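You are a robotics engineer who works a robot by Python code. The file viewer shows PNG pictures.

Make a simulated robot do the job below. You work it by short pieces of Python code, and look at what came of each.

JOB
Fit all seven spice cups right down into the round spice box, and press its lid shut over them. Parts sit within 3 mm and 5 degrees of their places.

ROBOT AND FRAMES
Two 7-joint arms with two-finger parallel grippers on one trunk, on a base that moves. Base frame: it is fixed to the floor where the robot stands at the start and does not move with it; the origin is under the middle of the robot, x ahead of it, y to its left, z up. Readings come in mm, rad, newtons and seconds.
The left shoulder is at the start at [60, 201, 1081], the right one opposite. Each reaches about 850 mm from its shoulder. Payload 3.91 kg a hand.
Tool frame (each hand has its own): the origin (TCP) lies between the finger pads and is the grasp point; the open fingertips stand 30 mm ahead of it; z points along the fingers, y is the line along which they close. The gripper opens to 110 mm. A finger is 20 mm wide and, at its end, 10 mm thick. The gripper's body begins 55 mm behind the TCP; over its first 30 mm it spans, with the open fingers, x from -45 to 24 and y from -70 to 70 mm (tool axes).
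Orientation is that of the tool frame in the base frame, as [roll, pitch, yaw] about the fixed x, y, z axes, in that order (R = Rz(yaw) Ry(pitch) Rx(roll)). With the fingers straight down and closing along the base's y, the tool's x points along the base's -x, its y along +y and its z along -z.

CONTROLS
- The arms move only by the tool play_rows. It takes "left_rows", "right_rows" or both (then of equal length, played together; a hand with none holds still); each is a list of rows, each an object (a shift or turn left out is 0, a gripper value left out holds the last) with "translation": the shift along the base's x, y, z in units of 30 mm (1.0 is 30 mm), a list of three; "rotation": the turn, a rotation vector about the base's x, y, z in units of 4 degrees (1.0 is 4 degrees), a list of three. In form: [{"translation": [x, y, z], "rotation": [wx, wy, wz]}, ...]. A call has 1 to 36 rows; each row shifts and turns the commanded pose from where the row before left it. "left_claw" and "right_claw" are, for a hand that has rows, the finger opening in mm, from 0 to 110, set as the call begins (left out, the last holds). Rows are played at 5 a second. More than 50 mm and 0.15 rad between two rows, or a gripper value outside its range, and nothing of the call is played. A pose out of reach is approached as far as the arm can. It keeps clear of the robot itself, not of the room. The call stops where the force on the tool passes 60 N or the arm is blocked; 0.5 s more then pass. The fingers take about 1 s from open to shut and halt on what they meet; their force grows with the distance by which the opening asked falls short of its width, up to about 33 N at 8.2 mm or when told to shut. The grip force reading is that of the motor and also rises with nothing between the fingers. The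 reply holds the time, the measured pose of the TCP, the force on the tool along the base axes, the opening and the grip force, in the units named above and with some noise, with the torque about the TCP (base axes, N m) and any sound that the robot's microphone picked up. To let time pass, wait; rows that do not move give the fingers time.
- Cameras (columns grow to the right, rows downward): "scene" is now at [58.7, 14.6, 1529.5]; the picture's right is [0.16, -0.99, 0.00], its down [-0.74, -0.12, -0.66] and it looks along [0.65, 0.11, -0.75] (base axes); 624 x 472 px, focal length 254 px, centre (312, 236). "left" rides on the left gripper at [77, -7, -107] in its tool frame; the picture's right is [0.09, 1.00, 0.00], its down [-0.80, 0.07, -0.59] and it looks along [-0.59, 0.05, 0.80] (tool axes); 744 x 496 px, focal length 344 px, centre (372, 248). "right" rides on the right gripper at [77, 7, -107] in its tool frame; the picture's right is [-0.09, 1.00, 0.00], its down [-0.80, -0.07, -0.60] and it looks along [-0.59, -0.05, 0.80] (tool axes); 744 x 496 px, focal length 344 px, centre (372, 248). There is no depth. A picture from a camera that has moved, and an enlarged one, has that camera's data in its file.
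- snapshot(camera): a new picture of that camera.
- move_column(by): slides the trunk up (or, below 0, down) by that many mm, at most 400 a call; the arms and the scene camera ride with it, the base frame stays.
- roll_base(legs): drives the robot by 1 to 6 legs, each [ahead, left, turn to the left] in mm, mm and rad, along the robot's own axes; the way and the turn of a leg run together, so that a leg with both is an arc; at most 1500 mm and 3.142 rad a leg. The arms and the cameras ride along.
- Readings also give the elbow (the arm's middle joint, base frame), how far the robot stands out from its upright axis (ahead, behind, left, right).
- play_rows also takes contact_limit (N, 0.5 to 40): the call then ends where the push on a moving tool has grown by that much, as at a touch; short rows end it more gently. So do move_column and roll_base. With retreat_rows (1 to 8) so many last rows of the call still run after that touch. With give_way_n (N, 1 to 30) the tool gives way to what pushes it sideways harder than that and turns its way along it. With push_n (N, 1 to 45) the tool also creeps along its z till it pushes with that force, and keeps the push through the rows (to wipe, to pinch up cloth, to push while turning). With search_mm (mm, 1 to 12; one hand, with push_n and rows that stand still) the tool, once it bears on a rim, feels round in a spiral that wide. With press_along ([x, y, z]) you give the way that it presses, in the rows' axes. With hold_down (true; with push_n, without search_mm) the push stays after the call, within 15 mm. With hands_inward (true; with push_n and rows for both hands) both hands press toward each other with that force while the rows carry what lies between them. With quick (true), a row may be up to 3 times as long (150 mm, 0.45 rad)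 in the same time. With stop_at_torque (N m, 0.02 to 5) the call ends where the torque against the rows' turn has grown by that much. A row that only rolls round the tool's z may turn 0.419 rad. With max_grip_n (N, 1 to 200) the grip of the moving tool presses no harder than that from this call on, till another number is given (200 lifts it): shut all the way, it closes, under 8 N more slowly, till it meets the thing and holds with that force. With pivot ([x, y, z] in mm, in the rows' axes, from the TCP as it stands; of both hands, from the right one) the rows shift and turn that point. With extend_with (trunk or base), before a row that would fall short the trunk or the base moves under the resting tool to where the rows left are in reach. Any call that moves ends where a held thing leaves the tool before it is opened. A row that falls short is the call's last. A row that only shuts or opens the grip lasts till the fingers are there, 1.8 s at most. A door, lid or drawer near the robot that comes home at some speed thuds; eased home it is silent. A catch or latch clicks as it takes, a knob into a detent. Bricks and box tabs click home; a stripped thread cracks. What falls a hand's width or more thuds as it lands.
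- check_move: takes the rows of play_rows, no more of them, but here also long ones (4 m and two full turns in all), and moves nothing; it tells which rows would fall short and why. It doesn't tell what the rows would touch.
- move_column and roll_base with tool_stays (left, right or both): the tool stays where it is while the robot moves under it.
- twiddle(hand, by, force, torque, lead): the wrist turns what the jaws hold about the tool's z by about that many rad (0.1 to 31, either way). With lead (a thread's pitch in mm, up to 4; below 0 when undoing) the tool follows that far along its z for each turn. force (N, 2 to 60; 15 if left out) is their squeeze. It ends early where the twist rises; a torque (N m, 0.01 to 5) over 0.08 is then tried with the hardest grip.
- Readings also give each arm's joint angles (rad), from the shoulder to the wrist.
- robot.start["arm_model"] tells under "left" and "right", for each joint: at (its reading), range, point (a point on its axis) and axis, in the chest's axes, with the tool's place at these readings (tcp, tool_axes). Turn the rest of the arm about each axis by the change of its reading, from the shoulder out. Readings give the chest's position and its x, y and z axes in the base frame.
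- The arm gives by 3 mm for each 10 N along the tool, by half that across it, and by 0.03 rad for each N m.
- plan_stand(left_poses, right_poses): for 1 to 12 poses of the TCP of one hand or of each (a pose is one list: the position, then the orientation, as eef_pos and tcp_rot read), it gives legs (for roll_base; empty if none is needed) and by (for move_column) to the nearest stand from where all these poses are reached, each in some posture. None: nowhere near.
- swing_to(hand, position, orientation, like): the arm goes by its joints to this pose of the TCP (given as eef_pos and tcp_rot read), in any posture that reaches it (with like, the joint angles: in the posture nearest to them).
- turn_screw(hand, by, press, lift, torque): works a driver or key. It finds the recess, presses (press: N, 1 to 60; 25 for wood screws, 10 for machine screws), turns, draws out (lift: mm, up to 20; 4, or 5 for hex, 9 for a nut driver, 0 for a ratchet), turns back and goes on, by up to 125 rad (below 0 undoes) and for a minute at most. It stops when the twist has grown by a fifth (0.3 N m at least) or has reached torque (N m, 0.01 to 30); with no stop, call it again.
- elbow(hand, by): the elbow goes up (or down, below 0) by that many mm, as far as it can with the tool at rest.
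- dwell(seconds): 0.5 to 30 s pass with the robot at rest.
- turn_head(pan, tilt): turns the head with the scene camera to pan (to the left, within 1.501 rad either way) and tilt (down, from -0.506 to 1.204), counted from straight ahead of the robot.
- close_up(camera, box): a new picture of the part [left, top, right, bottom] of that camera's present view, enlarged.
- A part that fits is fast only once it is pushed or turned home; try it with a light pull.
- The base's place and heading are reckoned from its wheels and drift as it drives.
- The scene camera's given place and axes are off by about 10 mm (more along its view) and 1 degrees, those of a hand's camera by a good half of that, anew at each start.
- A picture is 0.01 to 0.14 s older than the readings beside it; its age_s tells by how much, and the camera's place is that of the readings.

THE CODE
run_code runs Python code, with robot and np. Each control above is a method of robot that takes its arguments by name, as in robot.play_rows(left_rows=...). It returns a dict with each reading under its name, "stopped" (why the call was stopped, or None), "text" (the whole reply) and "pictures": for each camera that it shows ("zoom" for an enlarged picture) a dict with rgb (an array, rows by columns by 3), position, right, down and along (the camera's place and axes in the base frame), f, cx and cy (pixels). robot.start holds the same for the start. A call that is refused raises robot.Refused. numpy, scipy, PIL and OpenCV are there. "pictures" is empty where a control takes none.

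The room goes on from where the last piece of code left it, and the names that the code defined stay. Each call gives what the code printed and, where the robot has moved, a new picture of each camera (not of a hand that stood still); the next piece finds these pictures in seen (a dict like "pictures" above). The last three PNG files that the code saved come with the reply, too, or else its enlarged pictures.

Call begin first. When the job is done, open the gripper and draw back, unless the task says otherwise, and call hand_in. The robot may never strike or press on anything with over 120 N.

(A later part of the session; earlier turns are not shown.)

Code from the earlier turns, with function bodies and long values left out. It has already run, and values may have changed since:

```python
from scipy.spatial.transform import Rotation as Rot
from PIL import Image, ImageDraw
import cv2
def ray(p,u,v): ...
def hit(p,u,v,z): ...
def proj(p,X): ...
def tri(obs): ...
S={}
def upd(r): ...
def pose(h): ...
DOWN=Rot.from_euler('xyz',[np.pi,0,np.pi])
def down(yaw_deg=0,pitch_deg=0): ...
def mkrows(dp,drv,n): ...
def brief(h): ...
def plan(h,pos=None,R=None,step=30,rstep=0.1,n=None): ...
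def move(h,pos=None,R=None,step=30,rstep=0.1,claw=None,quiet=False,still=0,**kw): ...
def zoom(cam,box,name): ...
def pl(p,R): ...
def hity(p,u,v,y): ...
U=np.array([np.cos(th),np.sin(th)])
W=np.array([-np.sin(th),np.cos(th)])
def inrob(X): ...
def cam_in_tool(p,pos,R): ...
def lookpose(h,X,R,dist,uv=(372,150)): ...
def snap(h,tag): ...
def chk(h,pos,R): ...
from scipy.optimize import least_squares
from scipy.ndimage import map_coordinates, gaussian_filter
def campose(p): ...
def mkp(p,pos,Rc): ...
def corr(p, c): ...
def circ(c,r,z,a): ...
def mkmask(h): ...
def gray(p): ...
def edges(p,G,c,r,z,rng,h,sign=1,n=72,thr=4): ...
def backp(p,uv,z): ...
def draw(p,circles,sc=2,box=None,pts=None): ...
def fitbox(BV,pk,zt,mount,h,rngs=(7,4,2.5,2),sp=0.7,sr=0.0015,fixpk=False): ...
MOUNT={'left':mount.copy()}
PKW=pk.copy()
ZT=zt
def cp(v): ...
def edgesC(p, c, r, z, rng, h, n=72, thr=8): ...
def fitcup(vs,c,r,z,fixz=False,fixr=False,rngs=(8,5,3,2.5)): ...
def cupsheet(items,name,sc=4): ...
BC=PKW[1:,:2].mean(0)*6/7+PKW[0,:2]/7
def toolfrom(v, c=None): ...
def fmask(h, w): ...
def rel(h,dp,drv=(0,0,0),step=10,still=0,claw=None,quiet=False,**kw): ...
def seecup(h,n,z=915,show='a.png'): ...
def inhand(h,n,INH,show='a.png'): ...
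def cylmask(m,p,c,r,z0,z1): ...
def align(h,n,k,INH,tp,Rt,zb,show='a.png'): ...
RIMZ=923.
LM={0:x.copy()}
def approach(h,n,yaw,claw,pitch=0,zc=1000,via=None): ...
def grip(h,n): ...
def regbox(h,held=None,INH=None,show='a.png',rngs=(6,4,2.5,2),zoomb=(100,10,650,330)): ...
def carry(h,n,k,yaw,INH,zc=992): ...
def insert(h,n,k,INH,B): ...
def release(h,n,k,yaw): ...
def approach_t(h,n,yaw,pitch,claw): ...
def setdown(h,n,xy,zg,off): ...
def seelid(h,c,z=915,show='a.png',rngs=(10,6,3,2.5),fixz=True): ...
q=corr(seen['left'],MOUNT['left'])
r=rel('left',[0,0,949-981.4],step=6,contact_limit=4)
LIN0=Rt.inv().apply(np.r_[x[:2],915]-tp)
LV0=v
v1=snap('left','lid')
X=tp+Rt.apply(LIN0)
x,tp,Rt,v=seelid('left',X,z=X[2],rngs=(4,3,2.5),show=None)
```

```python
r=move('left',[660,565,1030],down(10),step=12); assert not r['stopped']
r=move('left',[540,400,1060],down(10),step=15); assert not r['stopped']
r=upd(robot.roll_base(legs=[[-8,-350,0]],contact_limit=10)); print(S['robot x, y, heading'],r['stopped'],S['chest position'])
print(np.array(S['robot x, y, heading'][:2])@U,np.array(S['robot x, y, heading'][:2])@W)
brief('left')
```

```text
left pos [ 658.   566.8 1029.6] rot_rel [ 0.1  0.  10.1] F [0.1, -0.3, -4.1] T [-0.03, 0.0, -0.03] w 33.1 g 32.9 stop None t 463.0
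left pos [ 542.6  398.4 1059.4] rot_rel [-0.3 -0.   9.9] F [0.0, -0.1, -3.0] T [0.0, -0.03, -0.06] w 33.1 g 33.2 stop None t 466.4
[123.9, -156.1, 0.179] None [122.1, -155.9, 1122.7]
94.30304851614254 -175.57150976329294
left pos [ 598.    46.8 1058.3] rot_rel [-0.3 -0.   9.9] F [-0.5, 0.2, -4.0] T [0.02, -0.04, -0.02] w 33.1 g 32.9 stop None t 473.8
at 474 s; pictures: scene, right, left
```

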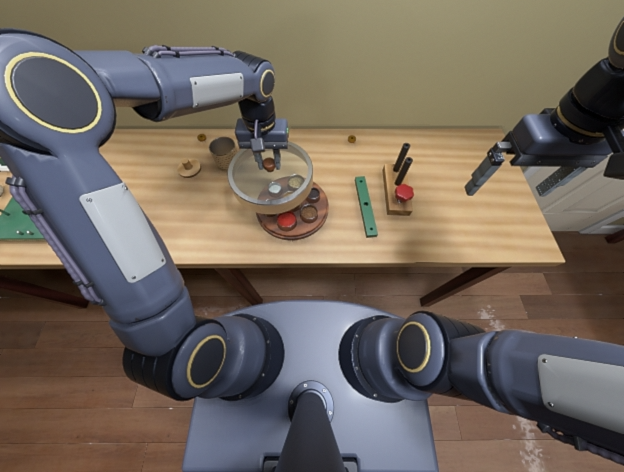

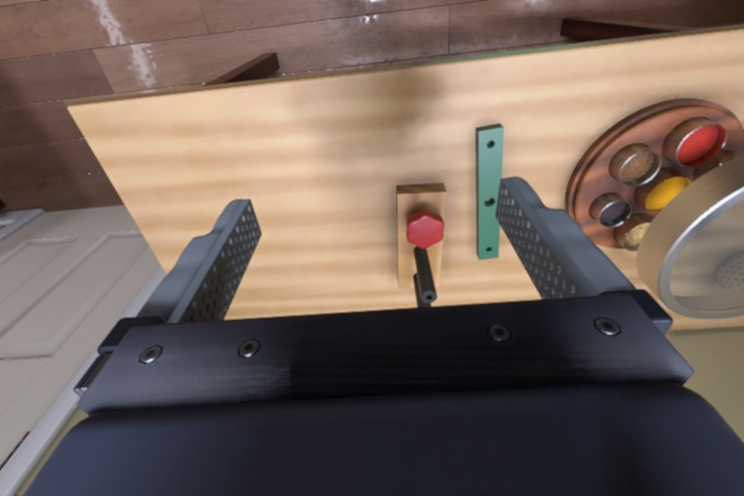

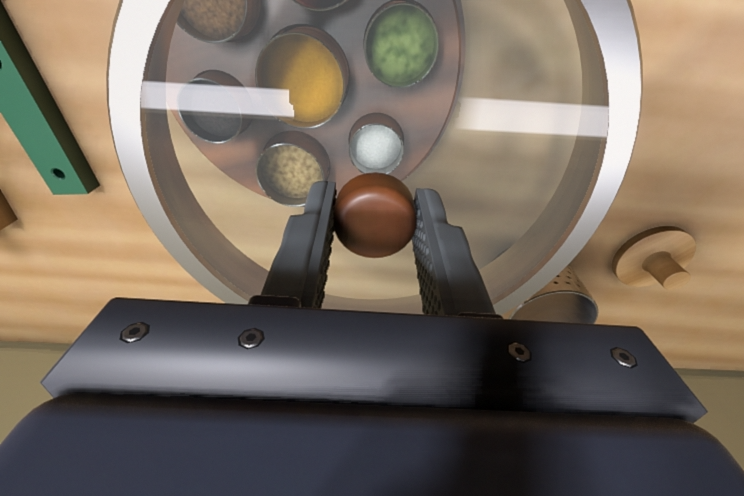

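```python
LM0={k:x.copy() for k,x in LM.items()}; BC0=BC.copy(); PK0=PKW.copy()
def xf(t):
    c,s=np.cos(t[2]),np.sin(t[2]); M=np.array([[c,-s],[s,c]])
    return {k:np.r_[M@(x[:2]-BC0)+BC0+t[:2],x[2:]] for k,x in LM0.items()}, BC0+t[:2]
def lidmask(v):
    m=fmask('left',S['left_width']); tp,Rt=toolfrom(v); p=cp(v); X=tp+Rt.apply(LIN0)
    m=cylmask(m,p,X,18.5,X[2],X[2]+28)
    ins=~cylmask(np.ones_like(m),p,X,97,X[2],X[2]) 
    a=np.linspace(0,2*np.pi,90); 
    def poly(r,z):
        P_=circ(X,r,z,a); P_=P_[(P_-p['position'])@p['along']>20]; q=proj(p,P_); mm=np.zeros(m.shape,np.uint8); cv2.fillConvexPoly(mm,np.round(cv2.convexHull(q.astype(np.float32))[:,0]).astype(np.int32),1); return mm>0
    bright=cv2.dilate((v['p']['rgb'].min(2)>165).astype(np.uint8),np.ones((5,5),np.uint8))>0
    return m&poly(97,X[2])&poly(105,X[2]-42), bright
def regworld(v,t,mask,rngs=(10,7,4,3,2.5),show='a.png',outer=True,extra=()):
    I=gaussian_filter(v['p']['rgb'].astype(float),(0.6,0.6,0)); h=v['h']; c=np.zeros(6); t=np.array(t,float)
    for rng in rngs:
        L,bc=xf(t); q=corr(v['p'],MOUNT[h]+c); q['_I']=I
        E={k:edgesC(q,x[:2],x[2],x[3],rng,mask,thr=6) for k,x in L.items()}
        mk=mask
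        for x in L.values(): mk=cylmask(mk,q,x,x[2]+3,ZT,RIMZ+1)
        eo=edgesC(q,bc,107,ZT,rng,mk,n=180,thr=6)
        if len(eo):
            P_=backp(q,eo,ZT); nrm=(P_[:,:2]-bc)/107; d=P_-q['position']; eo=eo[(d[:,:2]*nrm).sum(1)>0.15*np.abs(d[:,2])]
        def res(y):
            L,bc=xf(y[:3]); c=np.r_[0,0,0,y[4:7]]; q=corr(v['p'],MOUNT[h]+c); q['position']=q['position']+[0,0,y[3]]
            out=[[y[3]/.8],y[4:7]/.0012]
            for cc,r,z,e,sg in [(x[:2],x[2],x[3],E[k],.5) for k,x in L.items()]+[(bc,107,ZT,eo,.6)]:
                if len(e):
                    d=(np.linalg.norm(backp(q,e,z)[:,:2]-cc,axis=1)-r)/sg; out.append(np.sign(d)*np.sqrt(2*np.log1p(d*d/2))*0.5)
            return np.concatenate(out)
        s=least_squares(res,np.r_[t,0,c[3:]],x_scale=[1,1,.01,1,.003,.003,.003]); t=s.x[:3]; dz=s.x[3]
        pos,Rc=campose(v['p']); c=np.r_[Rc.inv().apply([0,0,dz]),s.x[4:7]]
    v['c']=c; L,bc=xf(t)
    print('shift',np.round(t[:2],2),round(np.degrees(t[2]),2),'dz',round(dz,2),'cost',round(s.cost,1),'n',[len(e) for e in E.values()],len(eo))
    if show: draw(cp(v),[(x[:2],x[2],x[3]) for x in L.values()]+[(bc,107,ZT)]+list(extra),2,[0,0,744,330]).save(show)
    return t,bc
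r=move('left',[586,-8,1045],down(10),step=10)
v=snap('left','lidbox'); m,br=lidmask(v)
tw,bc=regworld(v,[0,0,0],m,rngs=(12,12,8,5,3,2.5))
tp,Rt=toolfrom(v,v['c']); print('lid bottom centre',tp+Rt.apply(LIN0+[0,0,42]),'box',bc)
```

```text
left pos [ 587.7   -7.7 1046.9] rot_rel [-0.3 -0.   9.9] F [0.7, 0.1, -4.0] T [-0.02, 0.0, -0.02] w 33.1 g 33.5 stop None t 475.5
shift [0.05 3.34] 0.02 dz -0.53 cost 31.0 n [57, 37, 0, 72, 55, 38, 71] 83
lid bottom centre [586.35062686  -8.60981239 969.85363093] box [583.56601706  -7.01709554]
at 476 s; pictures: scene, left, a.png
```

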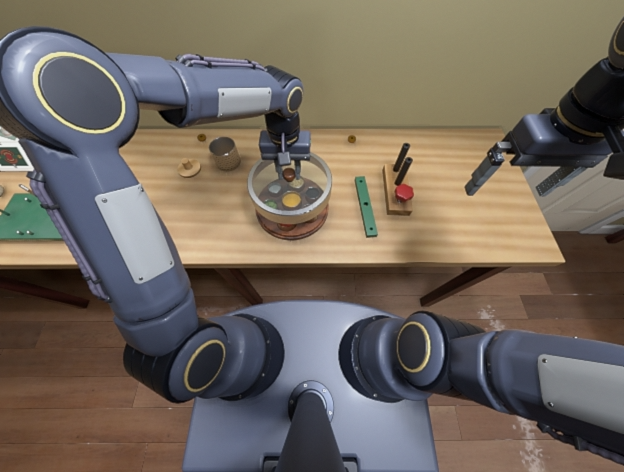

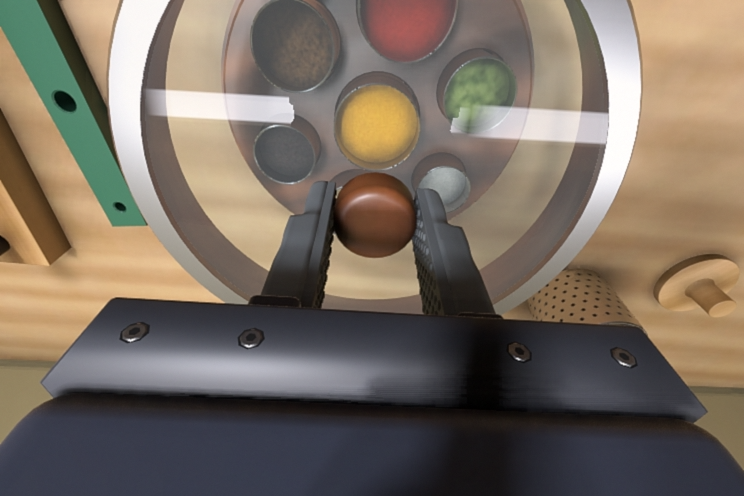

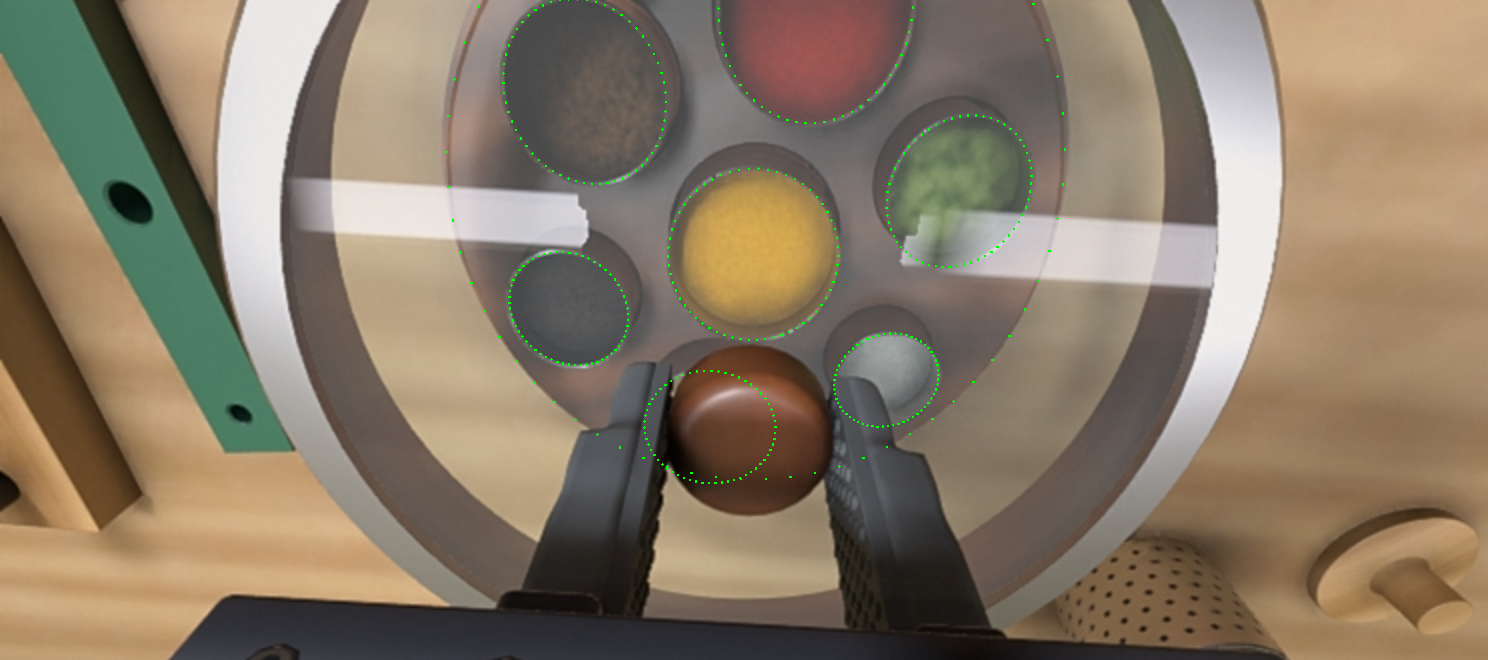

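```python
def lidstep(zb,show='a.png',rngs=(6,4,3,2.5),level=True):
    global tp,Rt,tw,bc
    rv=(down(10)*Rt.inv()).as_rotvec() if level else np.zeros(3)
    if np.linalg.norm(rv[:2])<np.radians(.2): rv=np.zeros(3)
    R1=Rot.from_rotvec(rv)*Rt
    d=np.r_[bc,zb]-(tp+R1.apply(LIN0+[0,0,42]))
    r=rel('left',d,rv,step=5,contact_limit=4); 
    v=snap('left','lidbox'); m,br=lidmask(v)
    tw,bc=regworld(v,tw,m,rngs=rngs,show=show)
    tp,Rt=toolfrom(v,v['c']); B=tp+Rt.apply(LIN0+[0,0,42]); print('lid bottom',np.round(B,2),'err',np.round(B[:2]-bc,2),'rot',np.round((Rt*DOWN.inv()).as_rotvec(degrees=True),2))
    return B
B=lidstep(932,show=None)
B=lidstep(905)
R_=down(80,-38); pos=np.array([540,-235,1000.])
move('right',[520,-300,1120],down(60,-20),step=30,rstep=0.13,quiet=True)
print(chk('right',pos,R_))
move('right',pos,R_,step=20)
```

```text
left pos [ 583.7   -6.7 1007.6] rot_rel [ 0.3  0.1 10. ] F [-0.4, 0.7, -3.9] T [0.01, -0.03, -0.02] w 33.1 g 33.1 stop None t 478.1
shift [-0.26  3.64] 0.1 dz -1.6 cost 29.6 n [47, 39, 12, 72, 63, 22, 58] 83
lid bottom [584.13  -6.39 931.75] err [0.87 0.33] rot [ 0.36 -0.05 10.01]
left pos [583.8  -5.7 980.8] rot_rel [-0.2  0.1 10. ] F [-0.1, -0.1, -3.2] T [-0.02, -0.04, 0.01] w 33.1 g 32.5 stop None t 480.1
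shift [-1.   4.1] 0.21 dz -0.49 cost 20.0 n [37, 41, 12, 69, 61, 15, 53] 36
lid bottom [582.11  -6.05 904.33] err [-0.41  0.2 ] rot [-0.11  0.12 10.07]
every row is in reach
right pos [ 538.3 -235.7 1002.1] rot_rel [ 26.7 -31.6  76.7] F [0.2, -0.7, 0.2] T [-0.03, 0.04, 0.0] w 109.7 g 0.1 stop None t 485.2
at 485 s; pictures: scene, right, left, a.png
```

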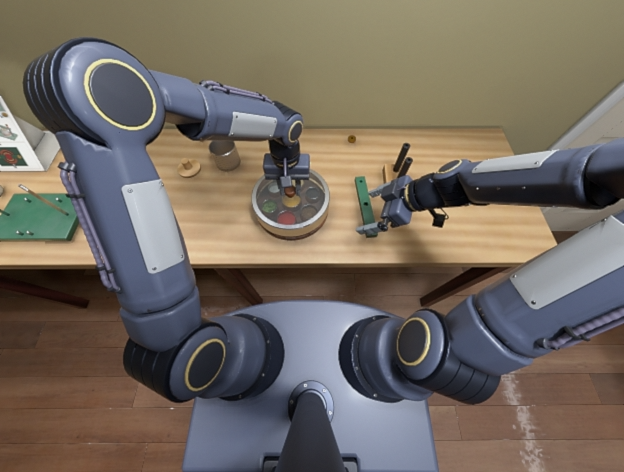

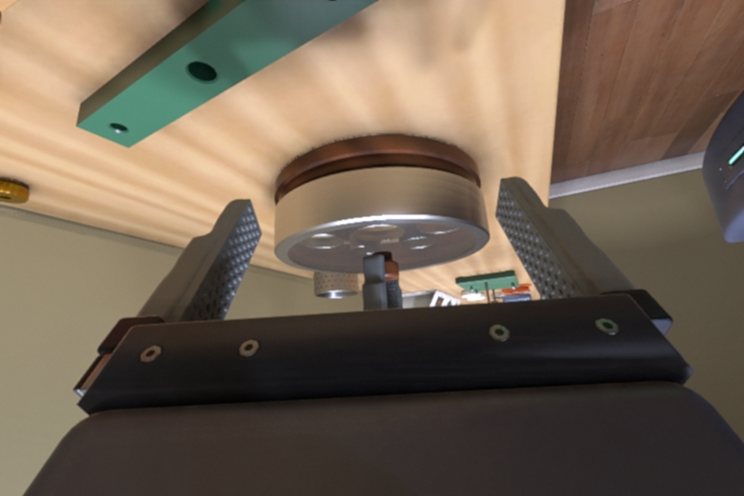

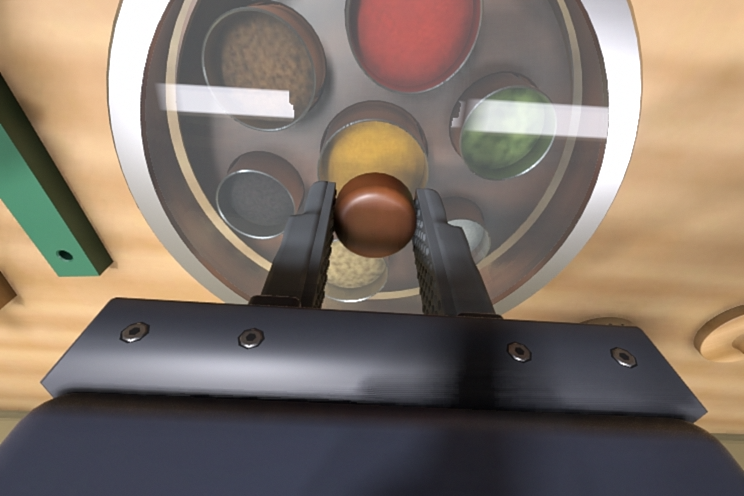

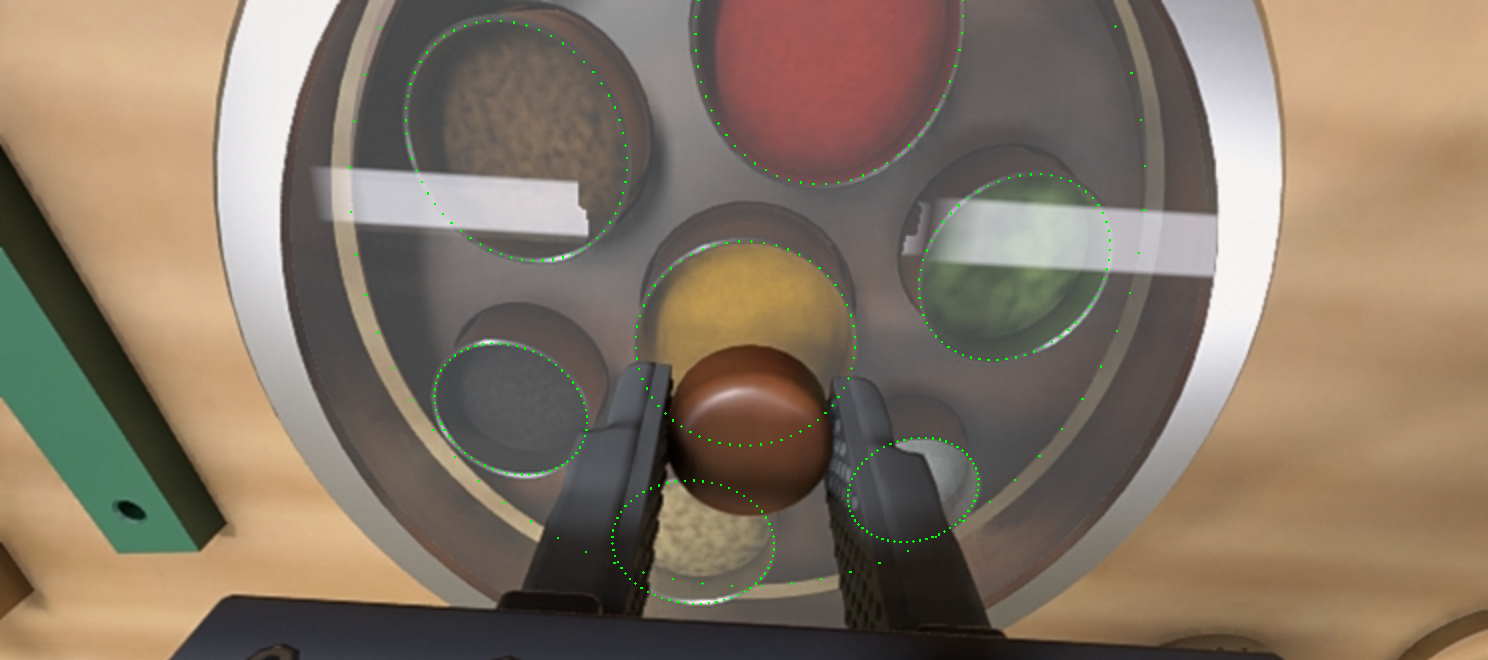

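```python
def side(name,zb=None):
    z=robot.close_up(camera='right',box=[250,110,514,286])['pictures']['zoom']; q=corr(z,MOUNT['right'])
    im=draw(q,[],2).rotate(180); im.save(name); return q
q=side('b.png')
im=draw(q,[(bc,112,873),(bc,112,887),(B,112.5,B[2]),(B,112.5,B[2]+40)],2).rotate(180); im.save('b.png')
```

```text
at 485 s; pictures: b.png
```

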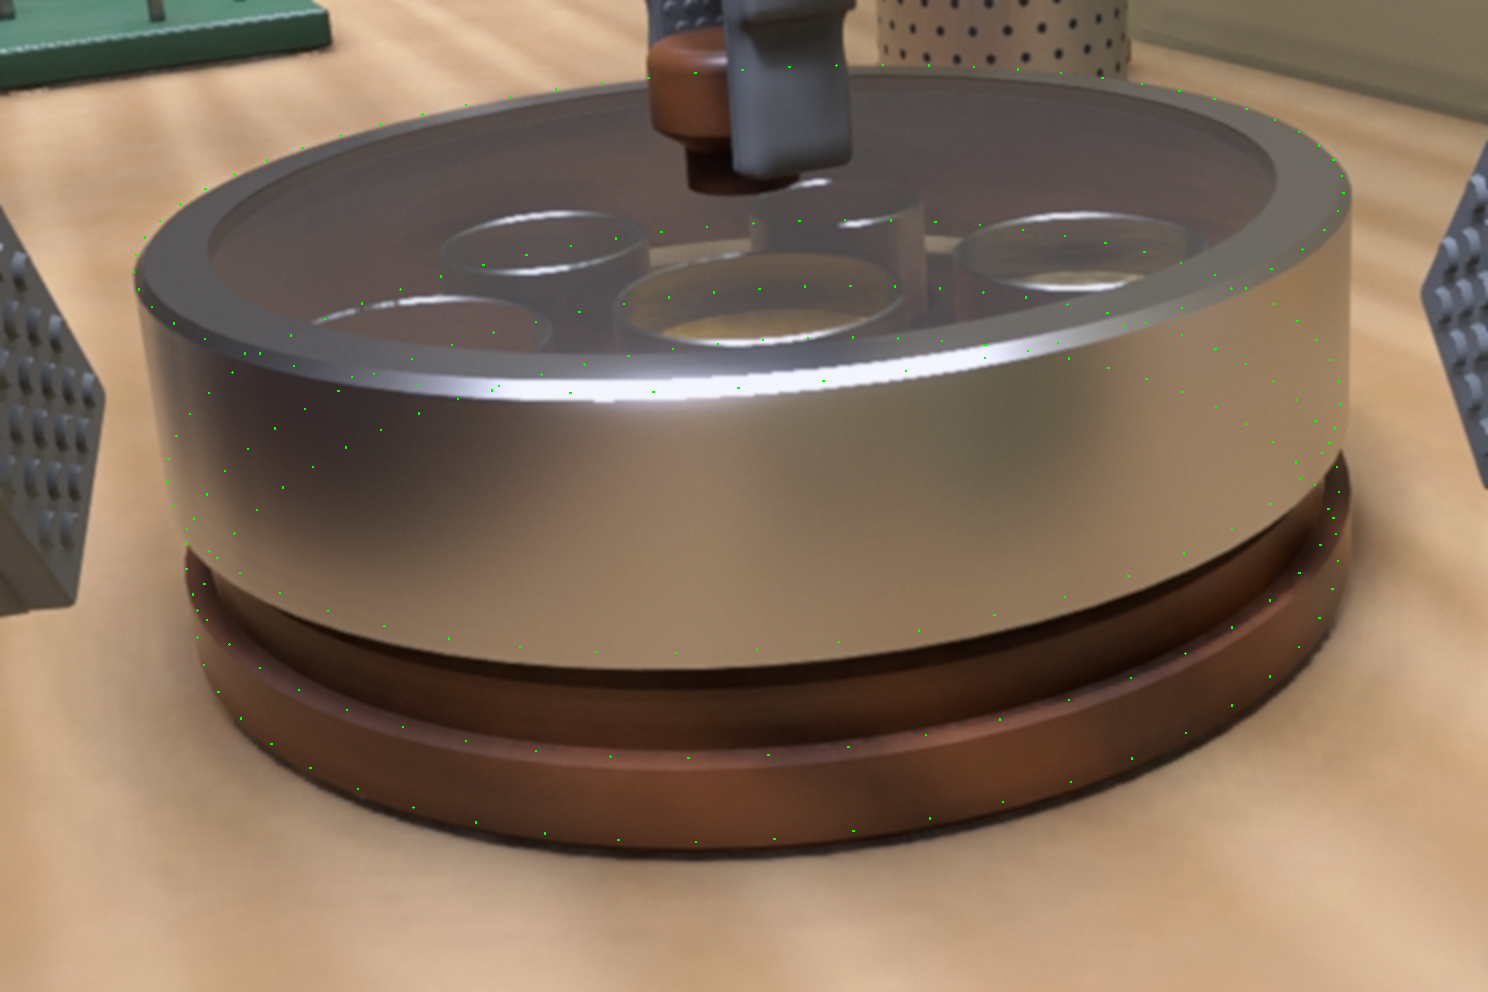

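```python
r=rel('left',[0.3,-0.2,-20],step=1.5,contact_limit=7)
print([l for l in r['text'].split('\n') if 'sound' in l or 'click' in l or 'heard' in l])
r=upd(robot.dwell(seconds=0.5)); brief('left')
v=snap('left','lidbox'); m,br=lidmask(v); tw,bc=regworld(v,tw,m,rngs=(4,3,2.5),show=None,)
tp,Rt=toolfrom(v,v['c']); B=tp+Rt.apply(LIN0+[0,0,42]); print('lid bottom',np.round(B,2),'err',np.round(B[:2]-bc,2))
q=side('b.png')
```

```text
left pos [584.9  -7.  965.7] rot_rel [ 0.   0.1 10.1] F [0.2, 1.9, -4.4] T [-0.18, -0.01, -0.11] w 33.1 g 33.1 stop stopped in row 14 (left hand): the force on the tool changed by as much as was asked; the commanded pose now lies on the row's line, as far along as the tool got t 488.8
['heard: snap']
left pos [584.9  -7.  965.7] rot_rel [ 0.   0.1 10. ] F [-0.4, 2.1, -4.3] T [-0.37, -0.02, -0.13] w 33.1 g 32.3 stop None t 489.3
shift [-0.52  3.03] 0.11 dz -0.72 cost 15.9 n [31, 41, 11, 61, 65, 10, 29] 0
lid bottom [583.28  -7.21 888.79] err [0.28 0.12]
at 490 s; pictures: scene, left, b.png
```

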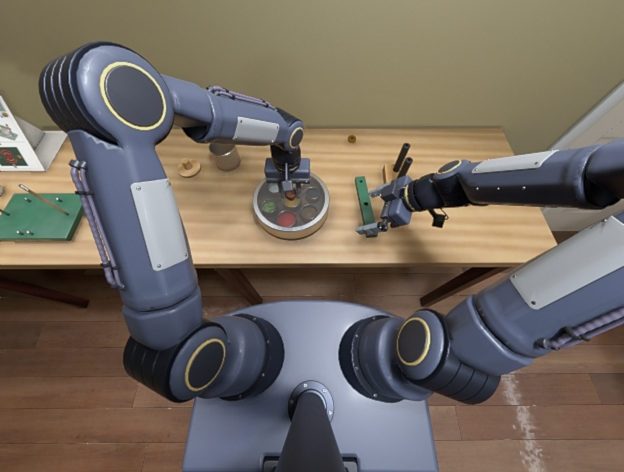

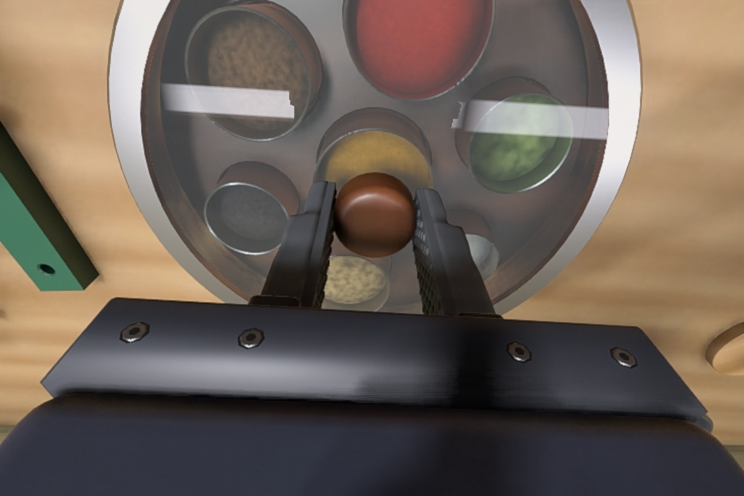

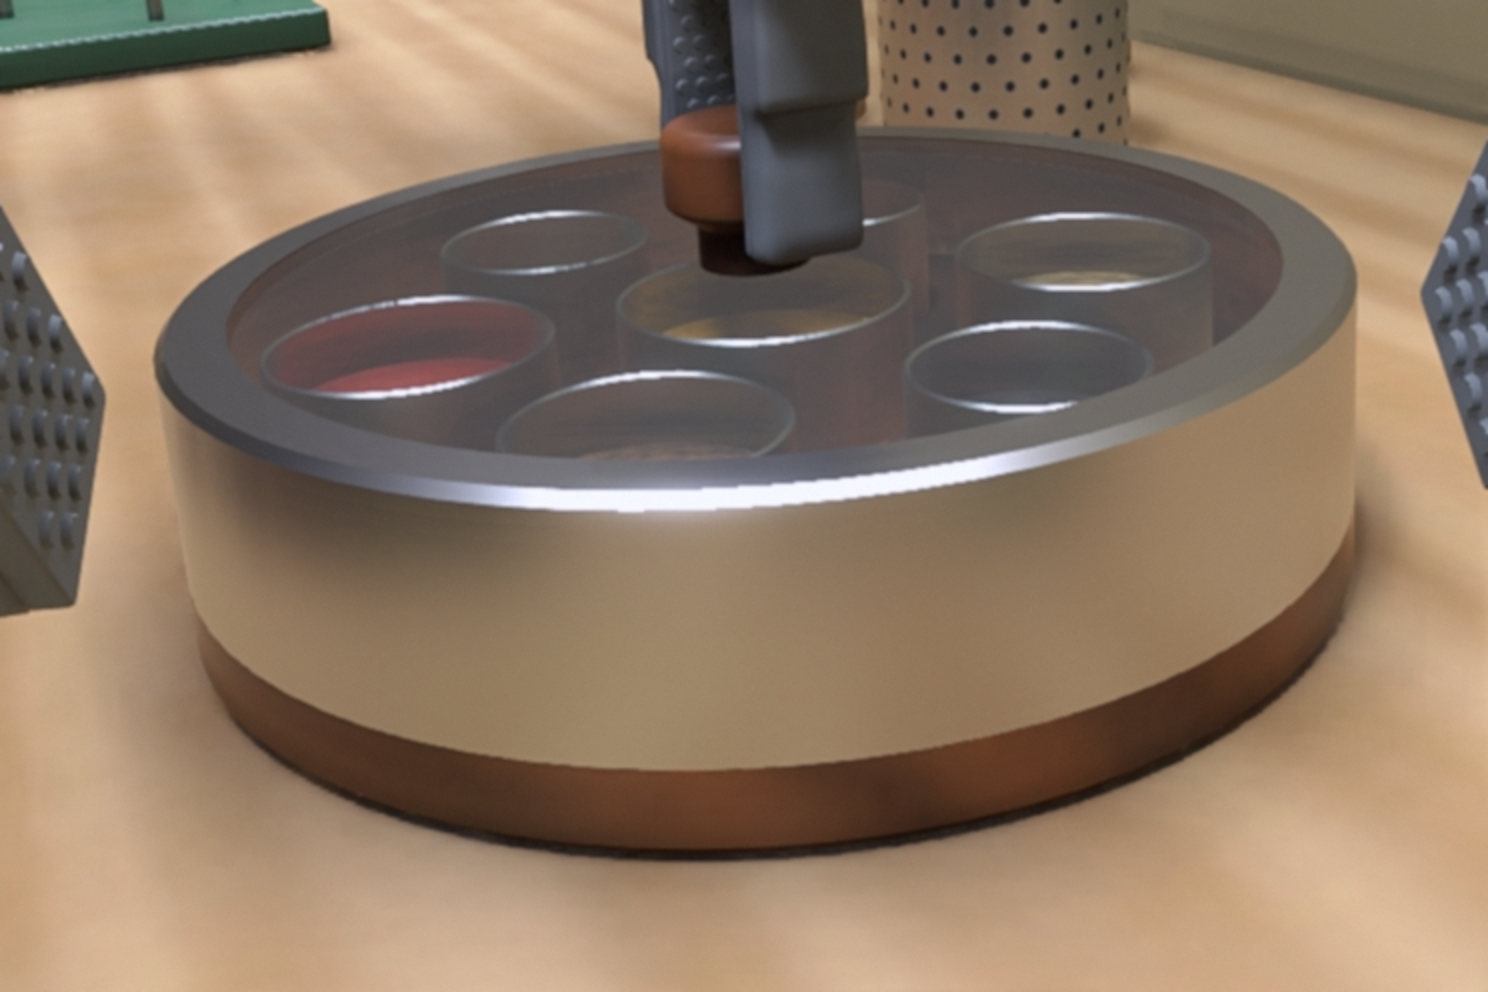

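```python
def heard(r): print([l for l in r['text'].split('\n') if 'heard' in l])
r=rel('left',[0,-0.4,-7],step=1,still=4,contact_limit=28); heard(r)
r=rel('left',[0,0,6],step=1,still=3); heard(r)
for i in range(4):
    if S['left_contact_force'][2]<-7: break
    r=rel('left',[0,0,1.0],step=1,still=3); heard(r)
q=side('b.png')
```

```text
left pos [584.8  -7.  965.7] rot_rel [-0. -0. 10.] F [-1.3, 3.3, 12.5] T [0.13, 0.11, -0.02] w 33.1 g 33.3 stop None t 492.3
[]
left pos [584.8  -7.  965.7] rot_rel [-0. -0. 10.] F [0.1, 2.4, 0.9] T [0.51, 0.07, 0.06] w 33.1 g 33.0 stop None t 494.2
[]
left pos [584.8  -7.1 965.7] rot_rel [-0. -0. 10.] F [0.8, 3.2, -3.7] T [0.36, -0.05, 0.14] w 33.1 g 32.9 stop None t 495.1
[]
left pos [584.8  -7.2 965.7] rot_rel [-0.  -0.  10.1] F [1.4, 2.9, -5.1] T [-0.26, -0.05, -0.14] w 33.1 g 32.9 stop None t 496.0
[]
left pos [584.8  -7.3 965.7] rot_rel [-0.   0.1 10. ] F [-0.6, 1.5, -10.7] T [-0.03, -0.03, 0.03] w 33.1 g 32.9 stop None t 496.9
[]
at 497 s; pictures: scene, b.png
```

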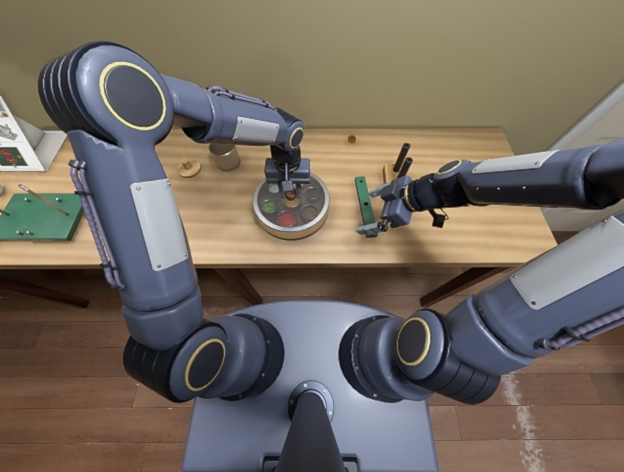

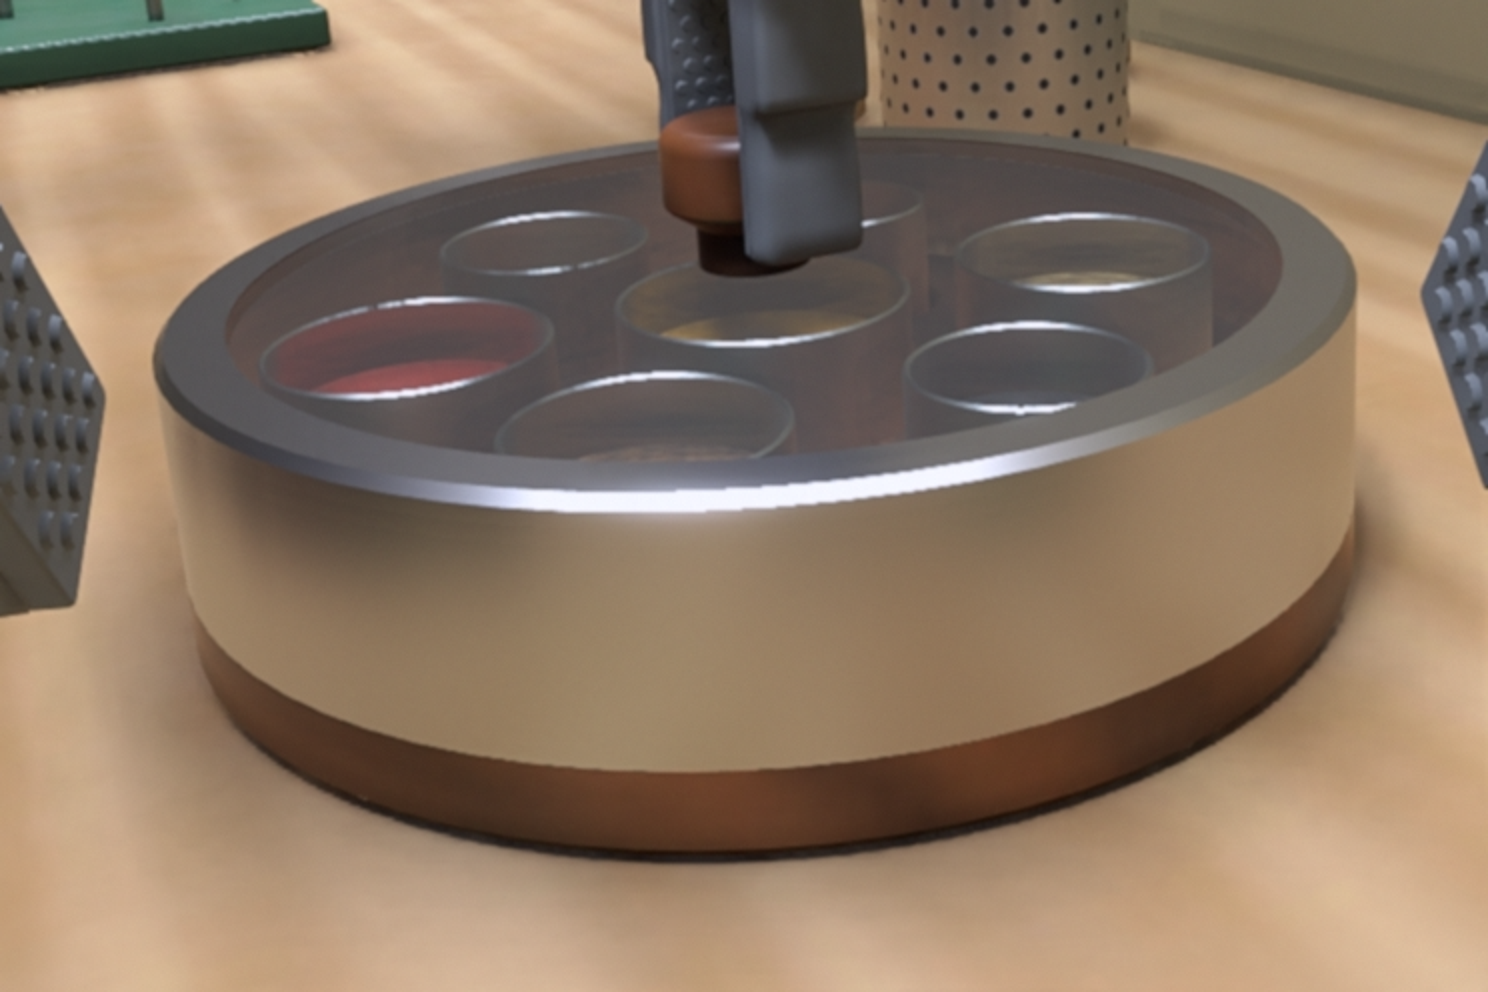

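```python
r=rel('left',[0,0.5,-11],step=1,still=3,contact_limit=35); heard(r)
f=S['left_contact_force'][2]
r=rel('left',[0,0,max(0,0.36*f)],step=1,still=2); heard(r)
r=rel('left',[0,0,0],claw=70,still=5); heard(r)
r=rel('left',[0,0,40],step=8); heard(r)
r=move('left',[530,30,1110],down(10),step=25)
q=side('b.png')
```

```text
left pos [584.9  -7.3 966.2] rot_rel [-0.  -0.1  9.9] F [-3.9, 5.2, 16.8] T [-0.26, 0.11, -0.15] w 33.1 g 32.5 stop None t 500.1
[]
left pos [584.9  -7.3 966.2] rot_rel [-0.  -0.1  9.9] F [0.5, 0.8, 2.1] T [0.59, 0.11, 0.13] w 33.1 g 33.4 stop None t 502.0
[]
left pos [585.   -7.4 966. ] rot_rel [-0.2  0.  10. ] F [0.1, -0.1, -0.4] T [0.02, 0.0, 0.0] w 70.0 g 0.2 stop None t 505.2
[]
left pos [ 583.7   -6.9 1002.2] rot_rel [-0.2  0.  10. ] F [0.4, 0.3, -1.1] T [-0.01, -0.02, -0.01] w 70.0 g 0.1 stop None t 506.6
[]
left pos [ 529.4   29.9 1111.5] rot_rel [-0.2  0.   9.9] F [0.7, -0.4, -0.3] T [0.01, -0.03, 0.03] w 70.0 g 0.1 stop None t 508.3
at 508 s; pictures: scene, left, b.png
```

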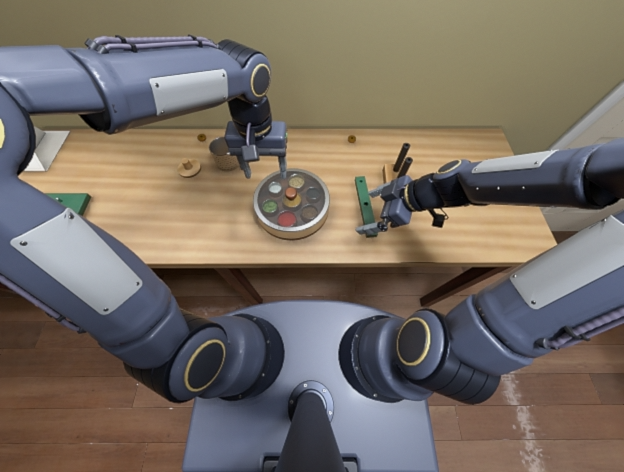

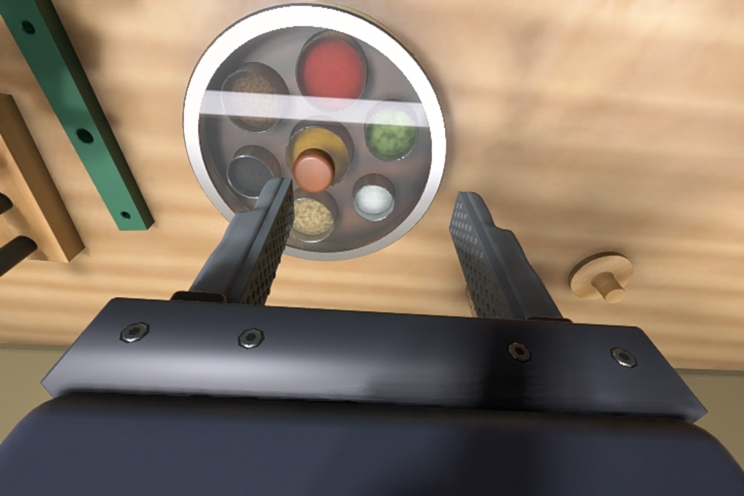

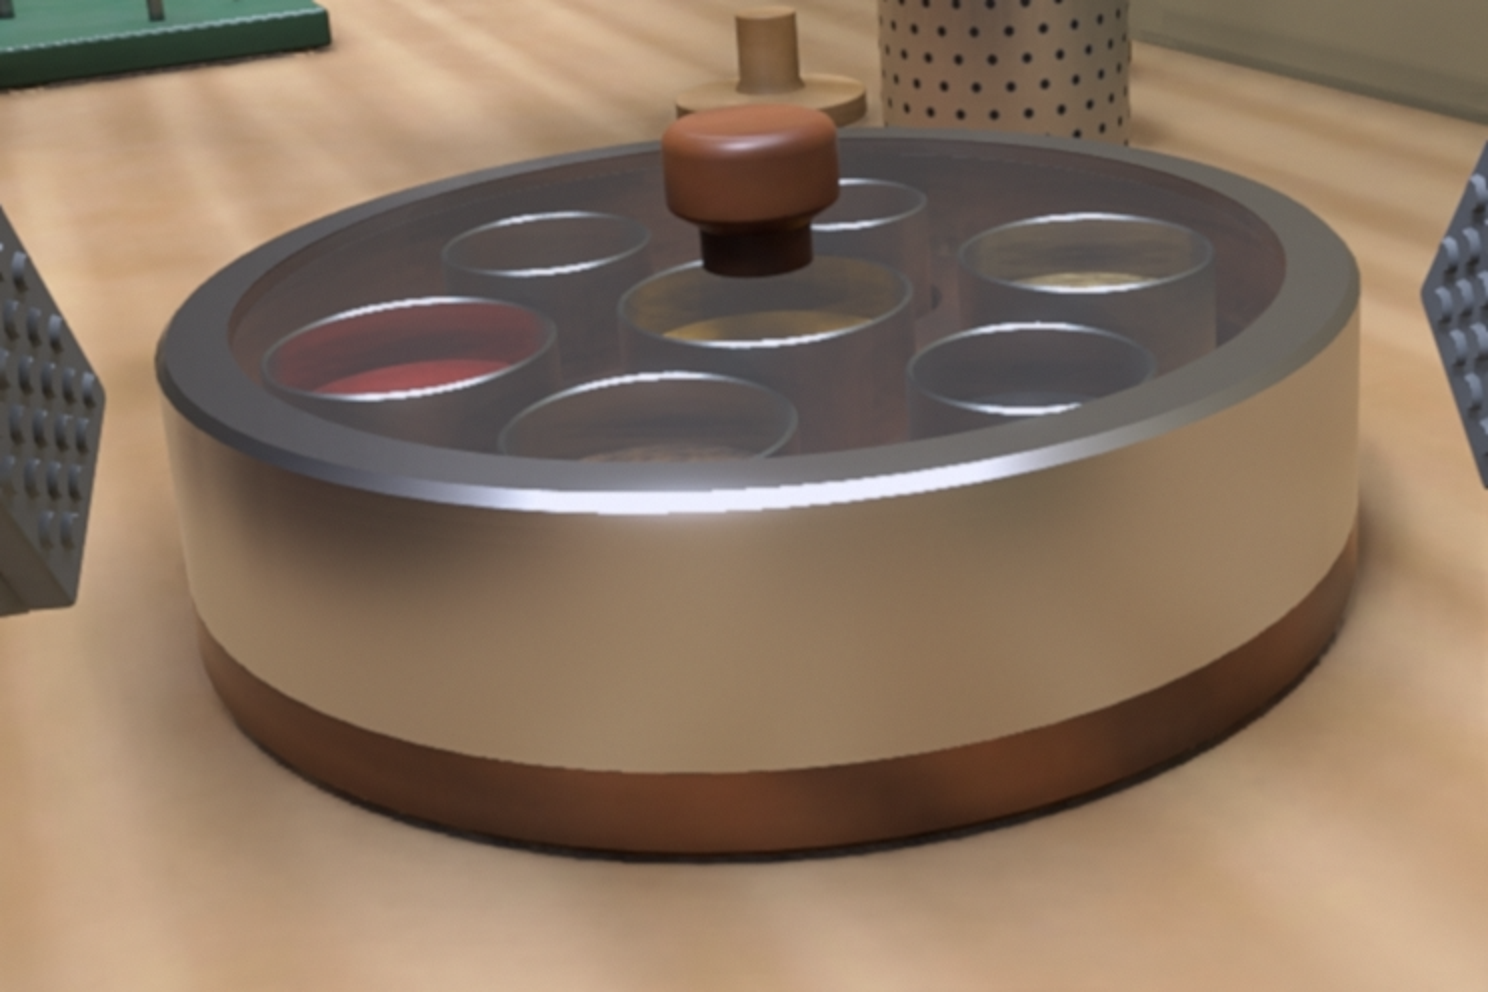

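```python
move('right',[500,-300,1130],down(60,-20),step=30,quiet=True)
move('right',[440,-480,1200],down(10),step=35,rstep=0.13)
R_=down(-60,-35); pos=np.array([500,170,1020.]); t=chk('left',pos,R_); print(t[:200])
if t.startswith('every'):
    move('left',[500,170,1110],down(-30,-15),claw=110,quiet=True); move('left',pos,R_,step=20)
    v=snap('left','final'); u=proj(cp(v),[583,-7,905])
    z=robot.close_up(camera='left',box=[int(u[0]-150),int(u[1]-110),int(u[0]+150),int(u[1]+90)])['pictures']['zoom']
    Image.fromarray(z['rgb']).rotate(180).save('a.png')
move('left',[440,170,1130],down(-10,-10),claw=110,quiet=True)
move('left',[330,230,1220],down(10),claw=110)
z=zoom('scene',[170,120,440,280],'b.png')
```

```text
right pos [ 439.9 -478.4 1201.5] rot_rel [-0.1 -0.5 10. ] F [0.5, -0.9, 0.4] T [0.0, 0.02, 0.0] w 109.7 g 0.1 stop None t 512.2
every row is in reach
left pos [ 500.5  168.3 1017.6] rot_rel [-18.1 -32.  -57.7] F [-0.3, 0.7, -0.3] T [-0.03, 0.01, 0.01] w 110.1 g 0.1 stop None t 516.1
left pos [ 330.1  226.8 1219.8] rot_rel [-0.2  0.2 10.1] F [-0.4, 0.8, 0.0] T [-0.01, 0.0, 0.04] w 110.1 g 0.1 stop None t 521.1
at 521 s; pictures: scene, right, left, a.png, b.png
```

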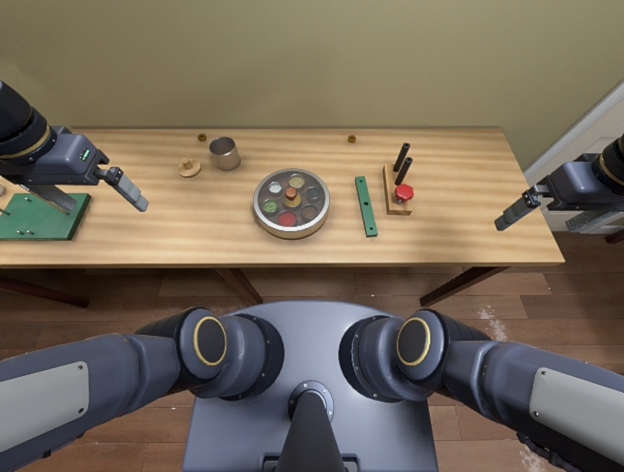

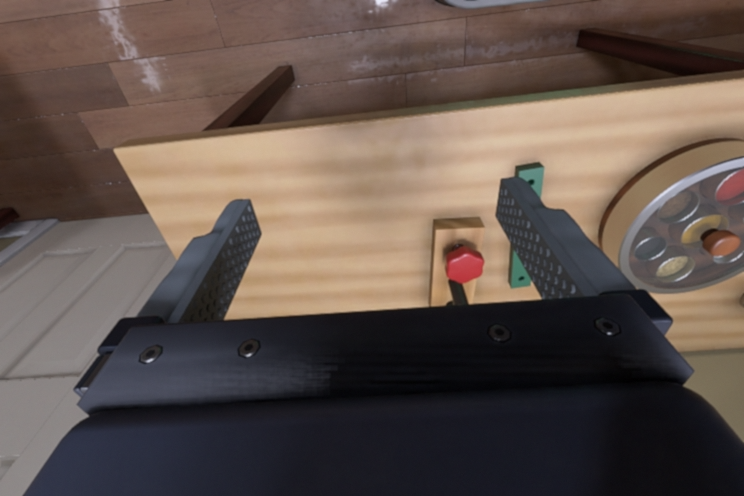

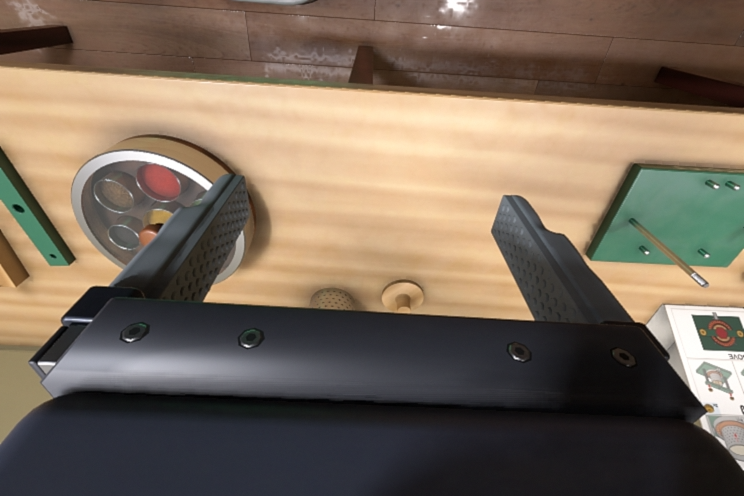

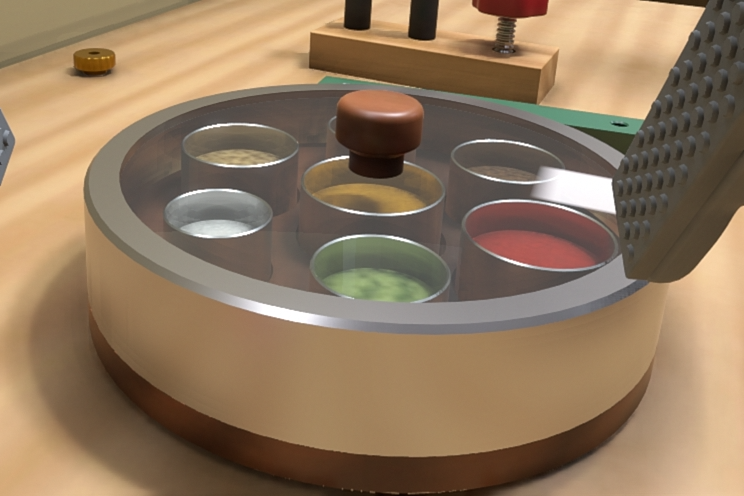

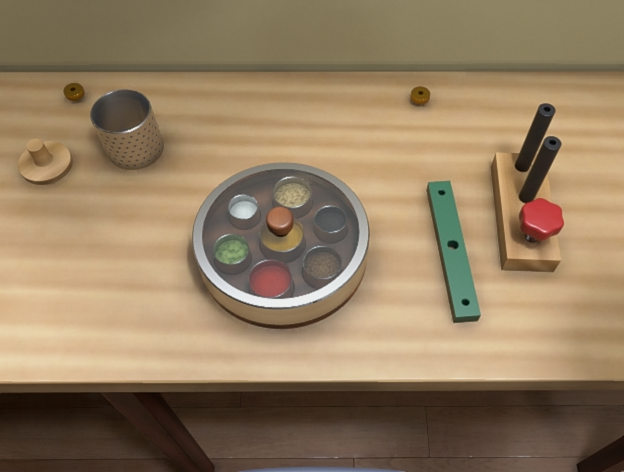

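Request:
hand_in()

```text
Handed in.
```

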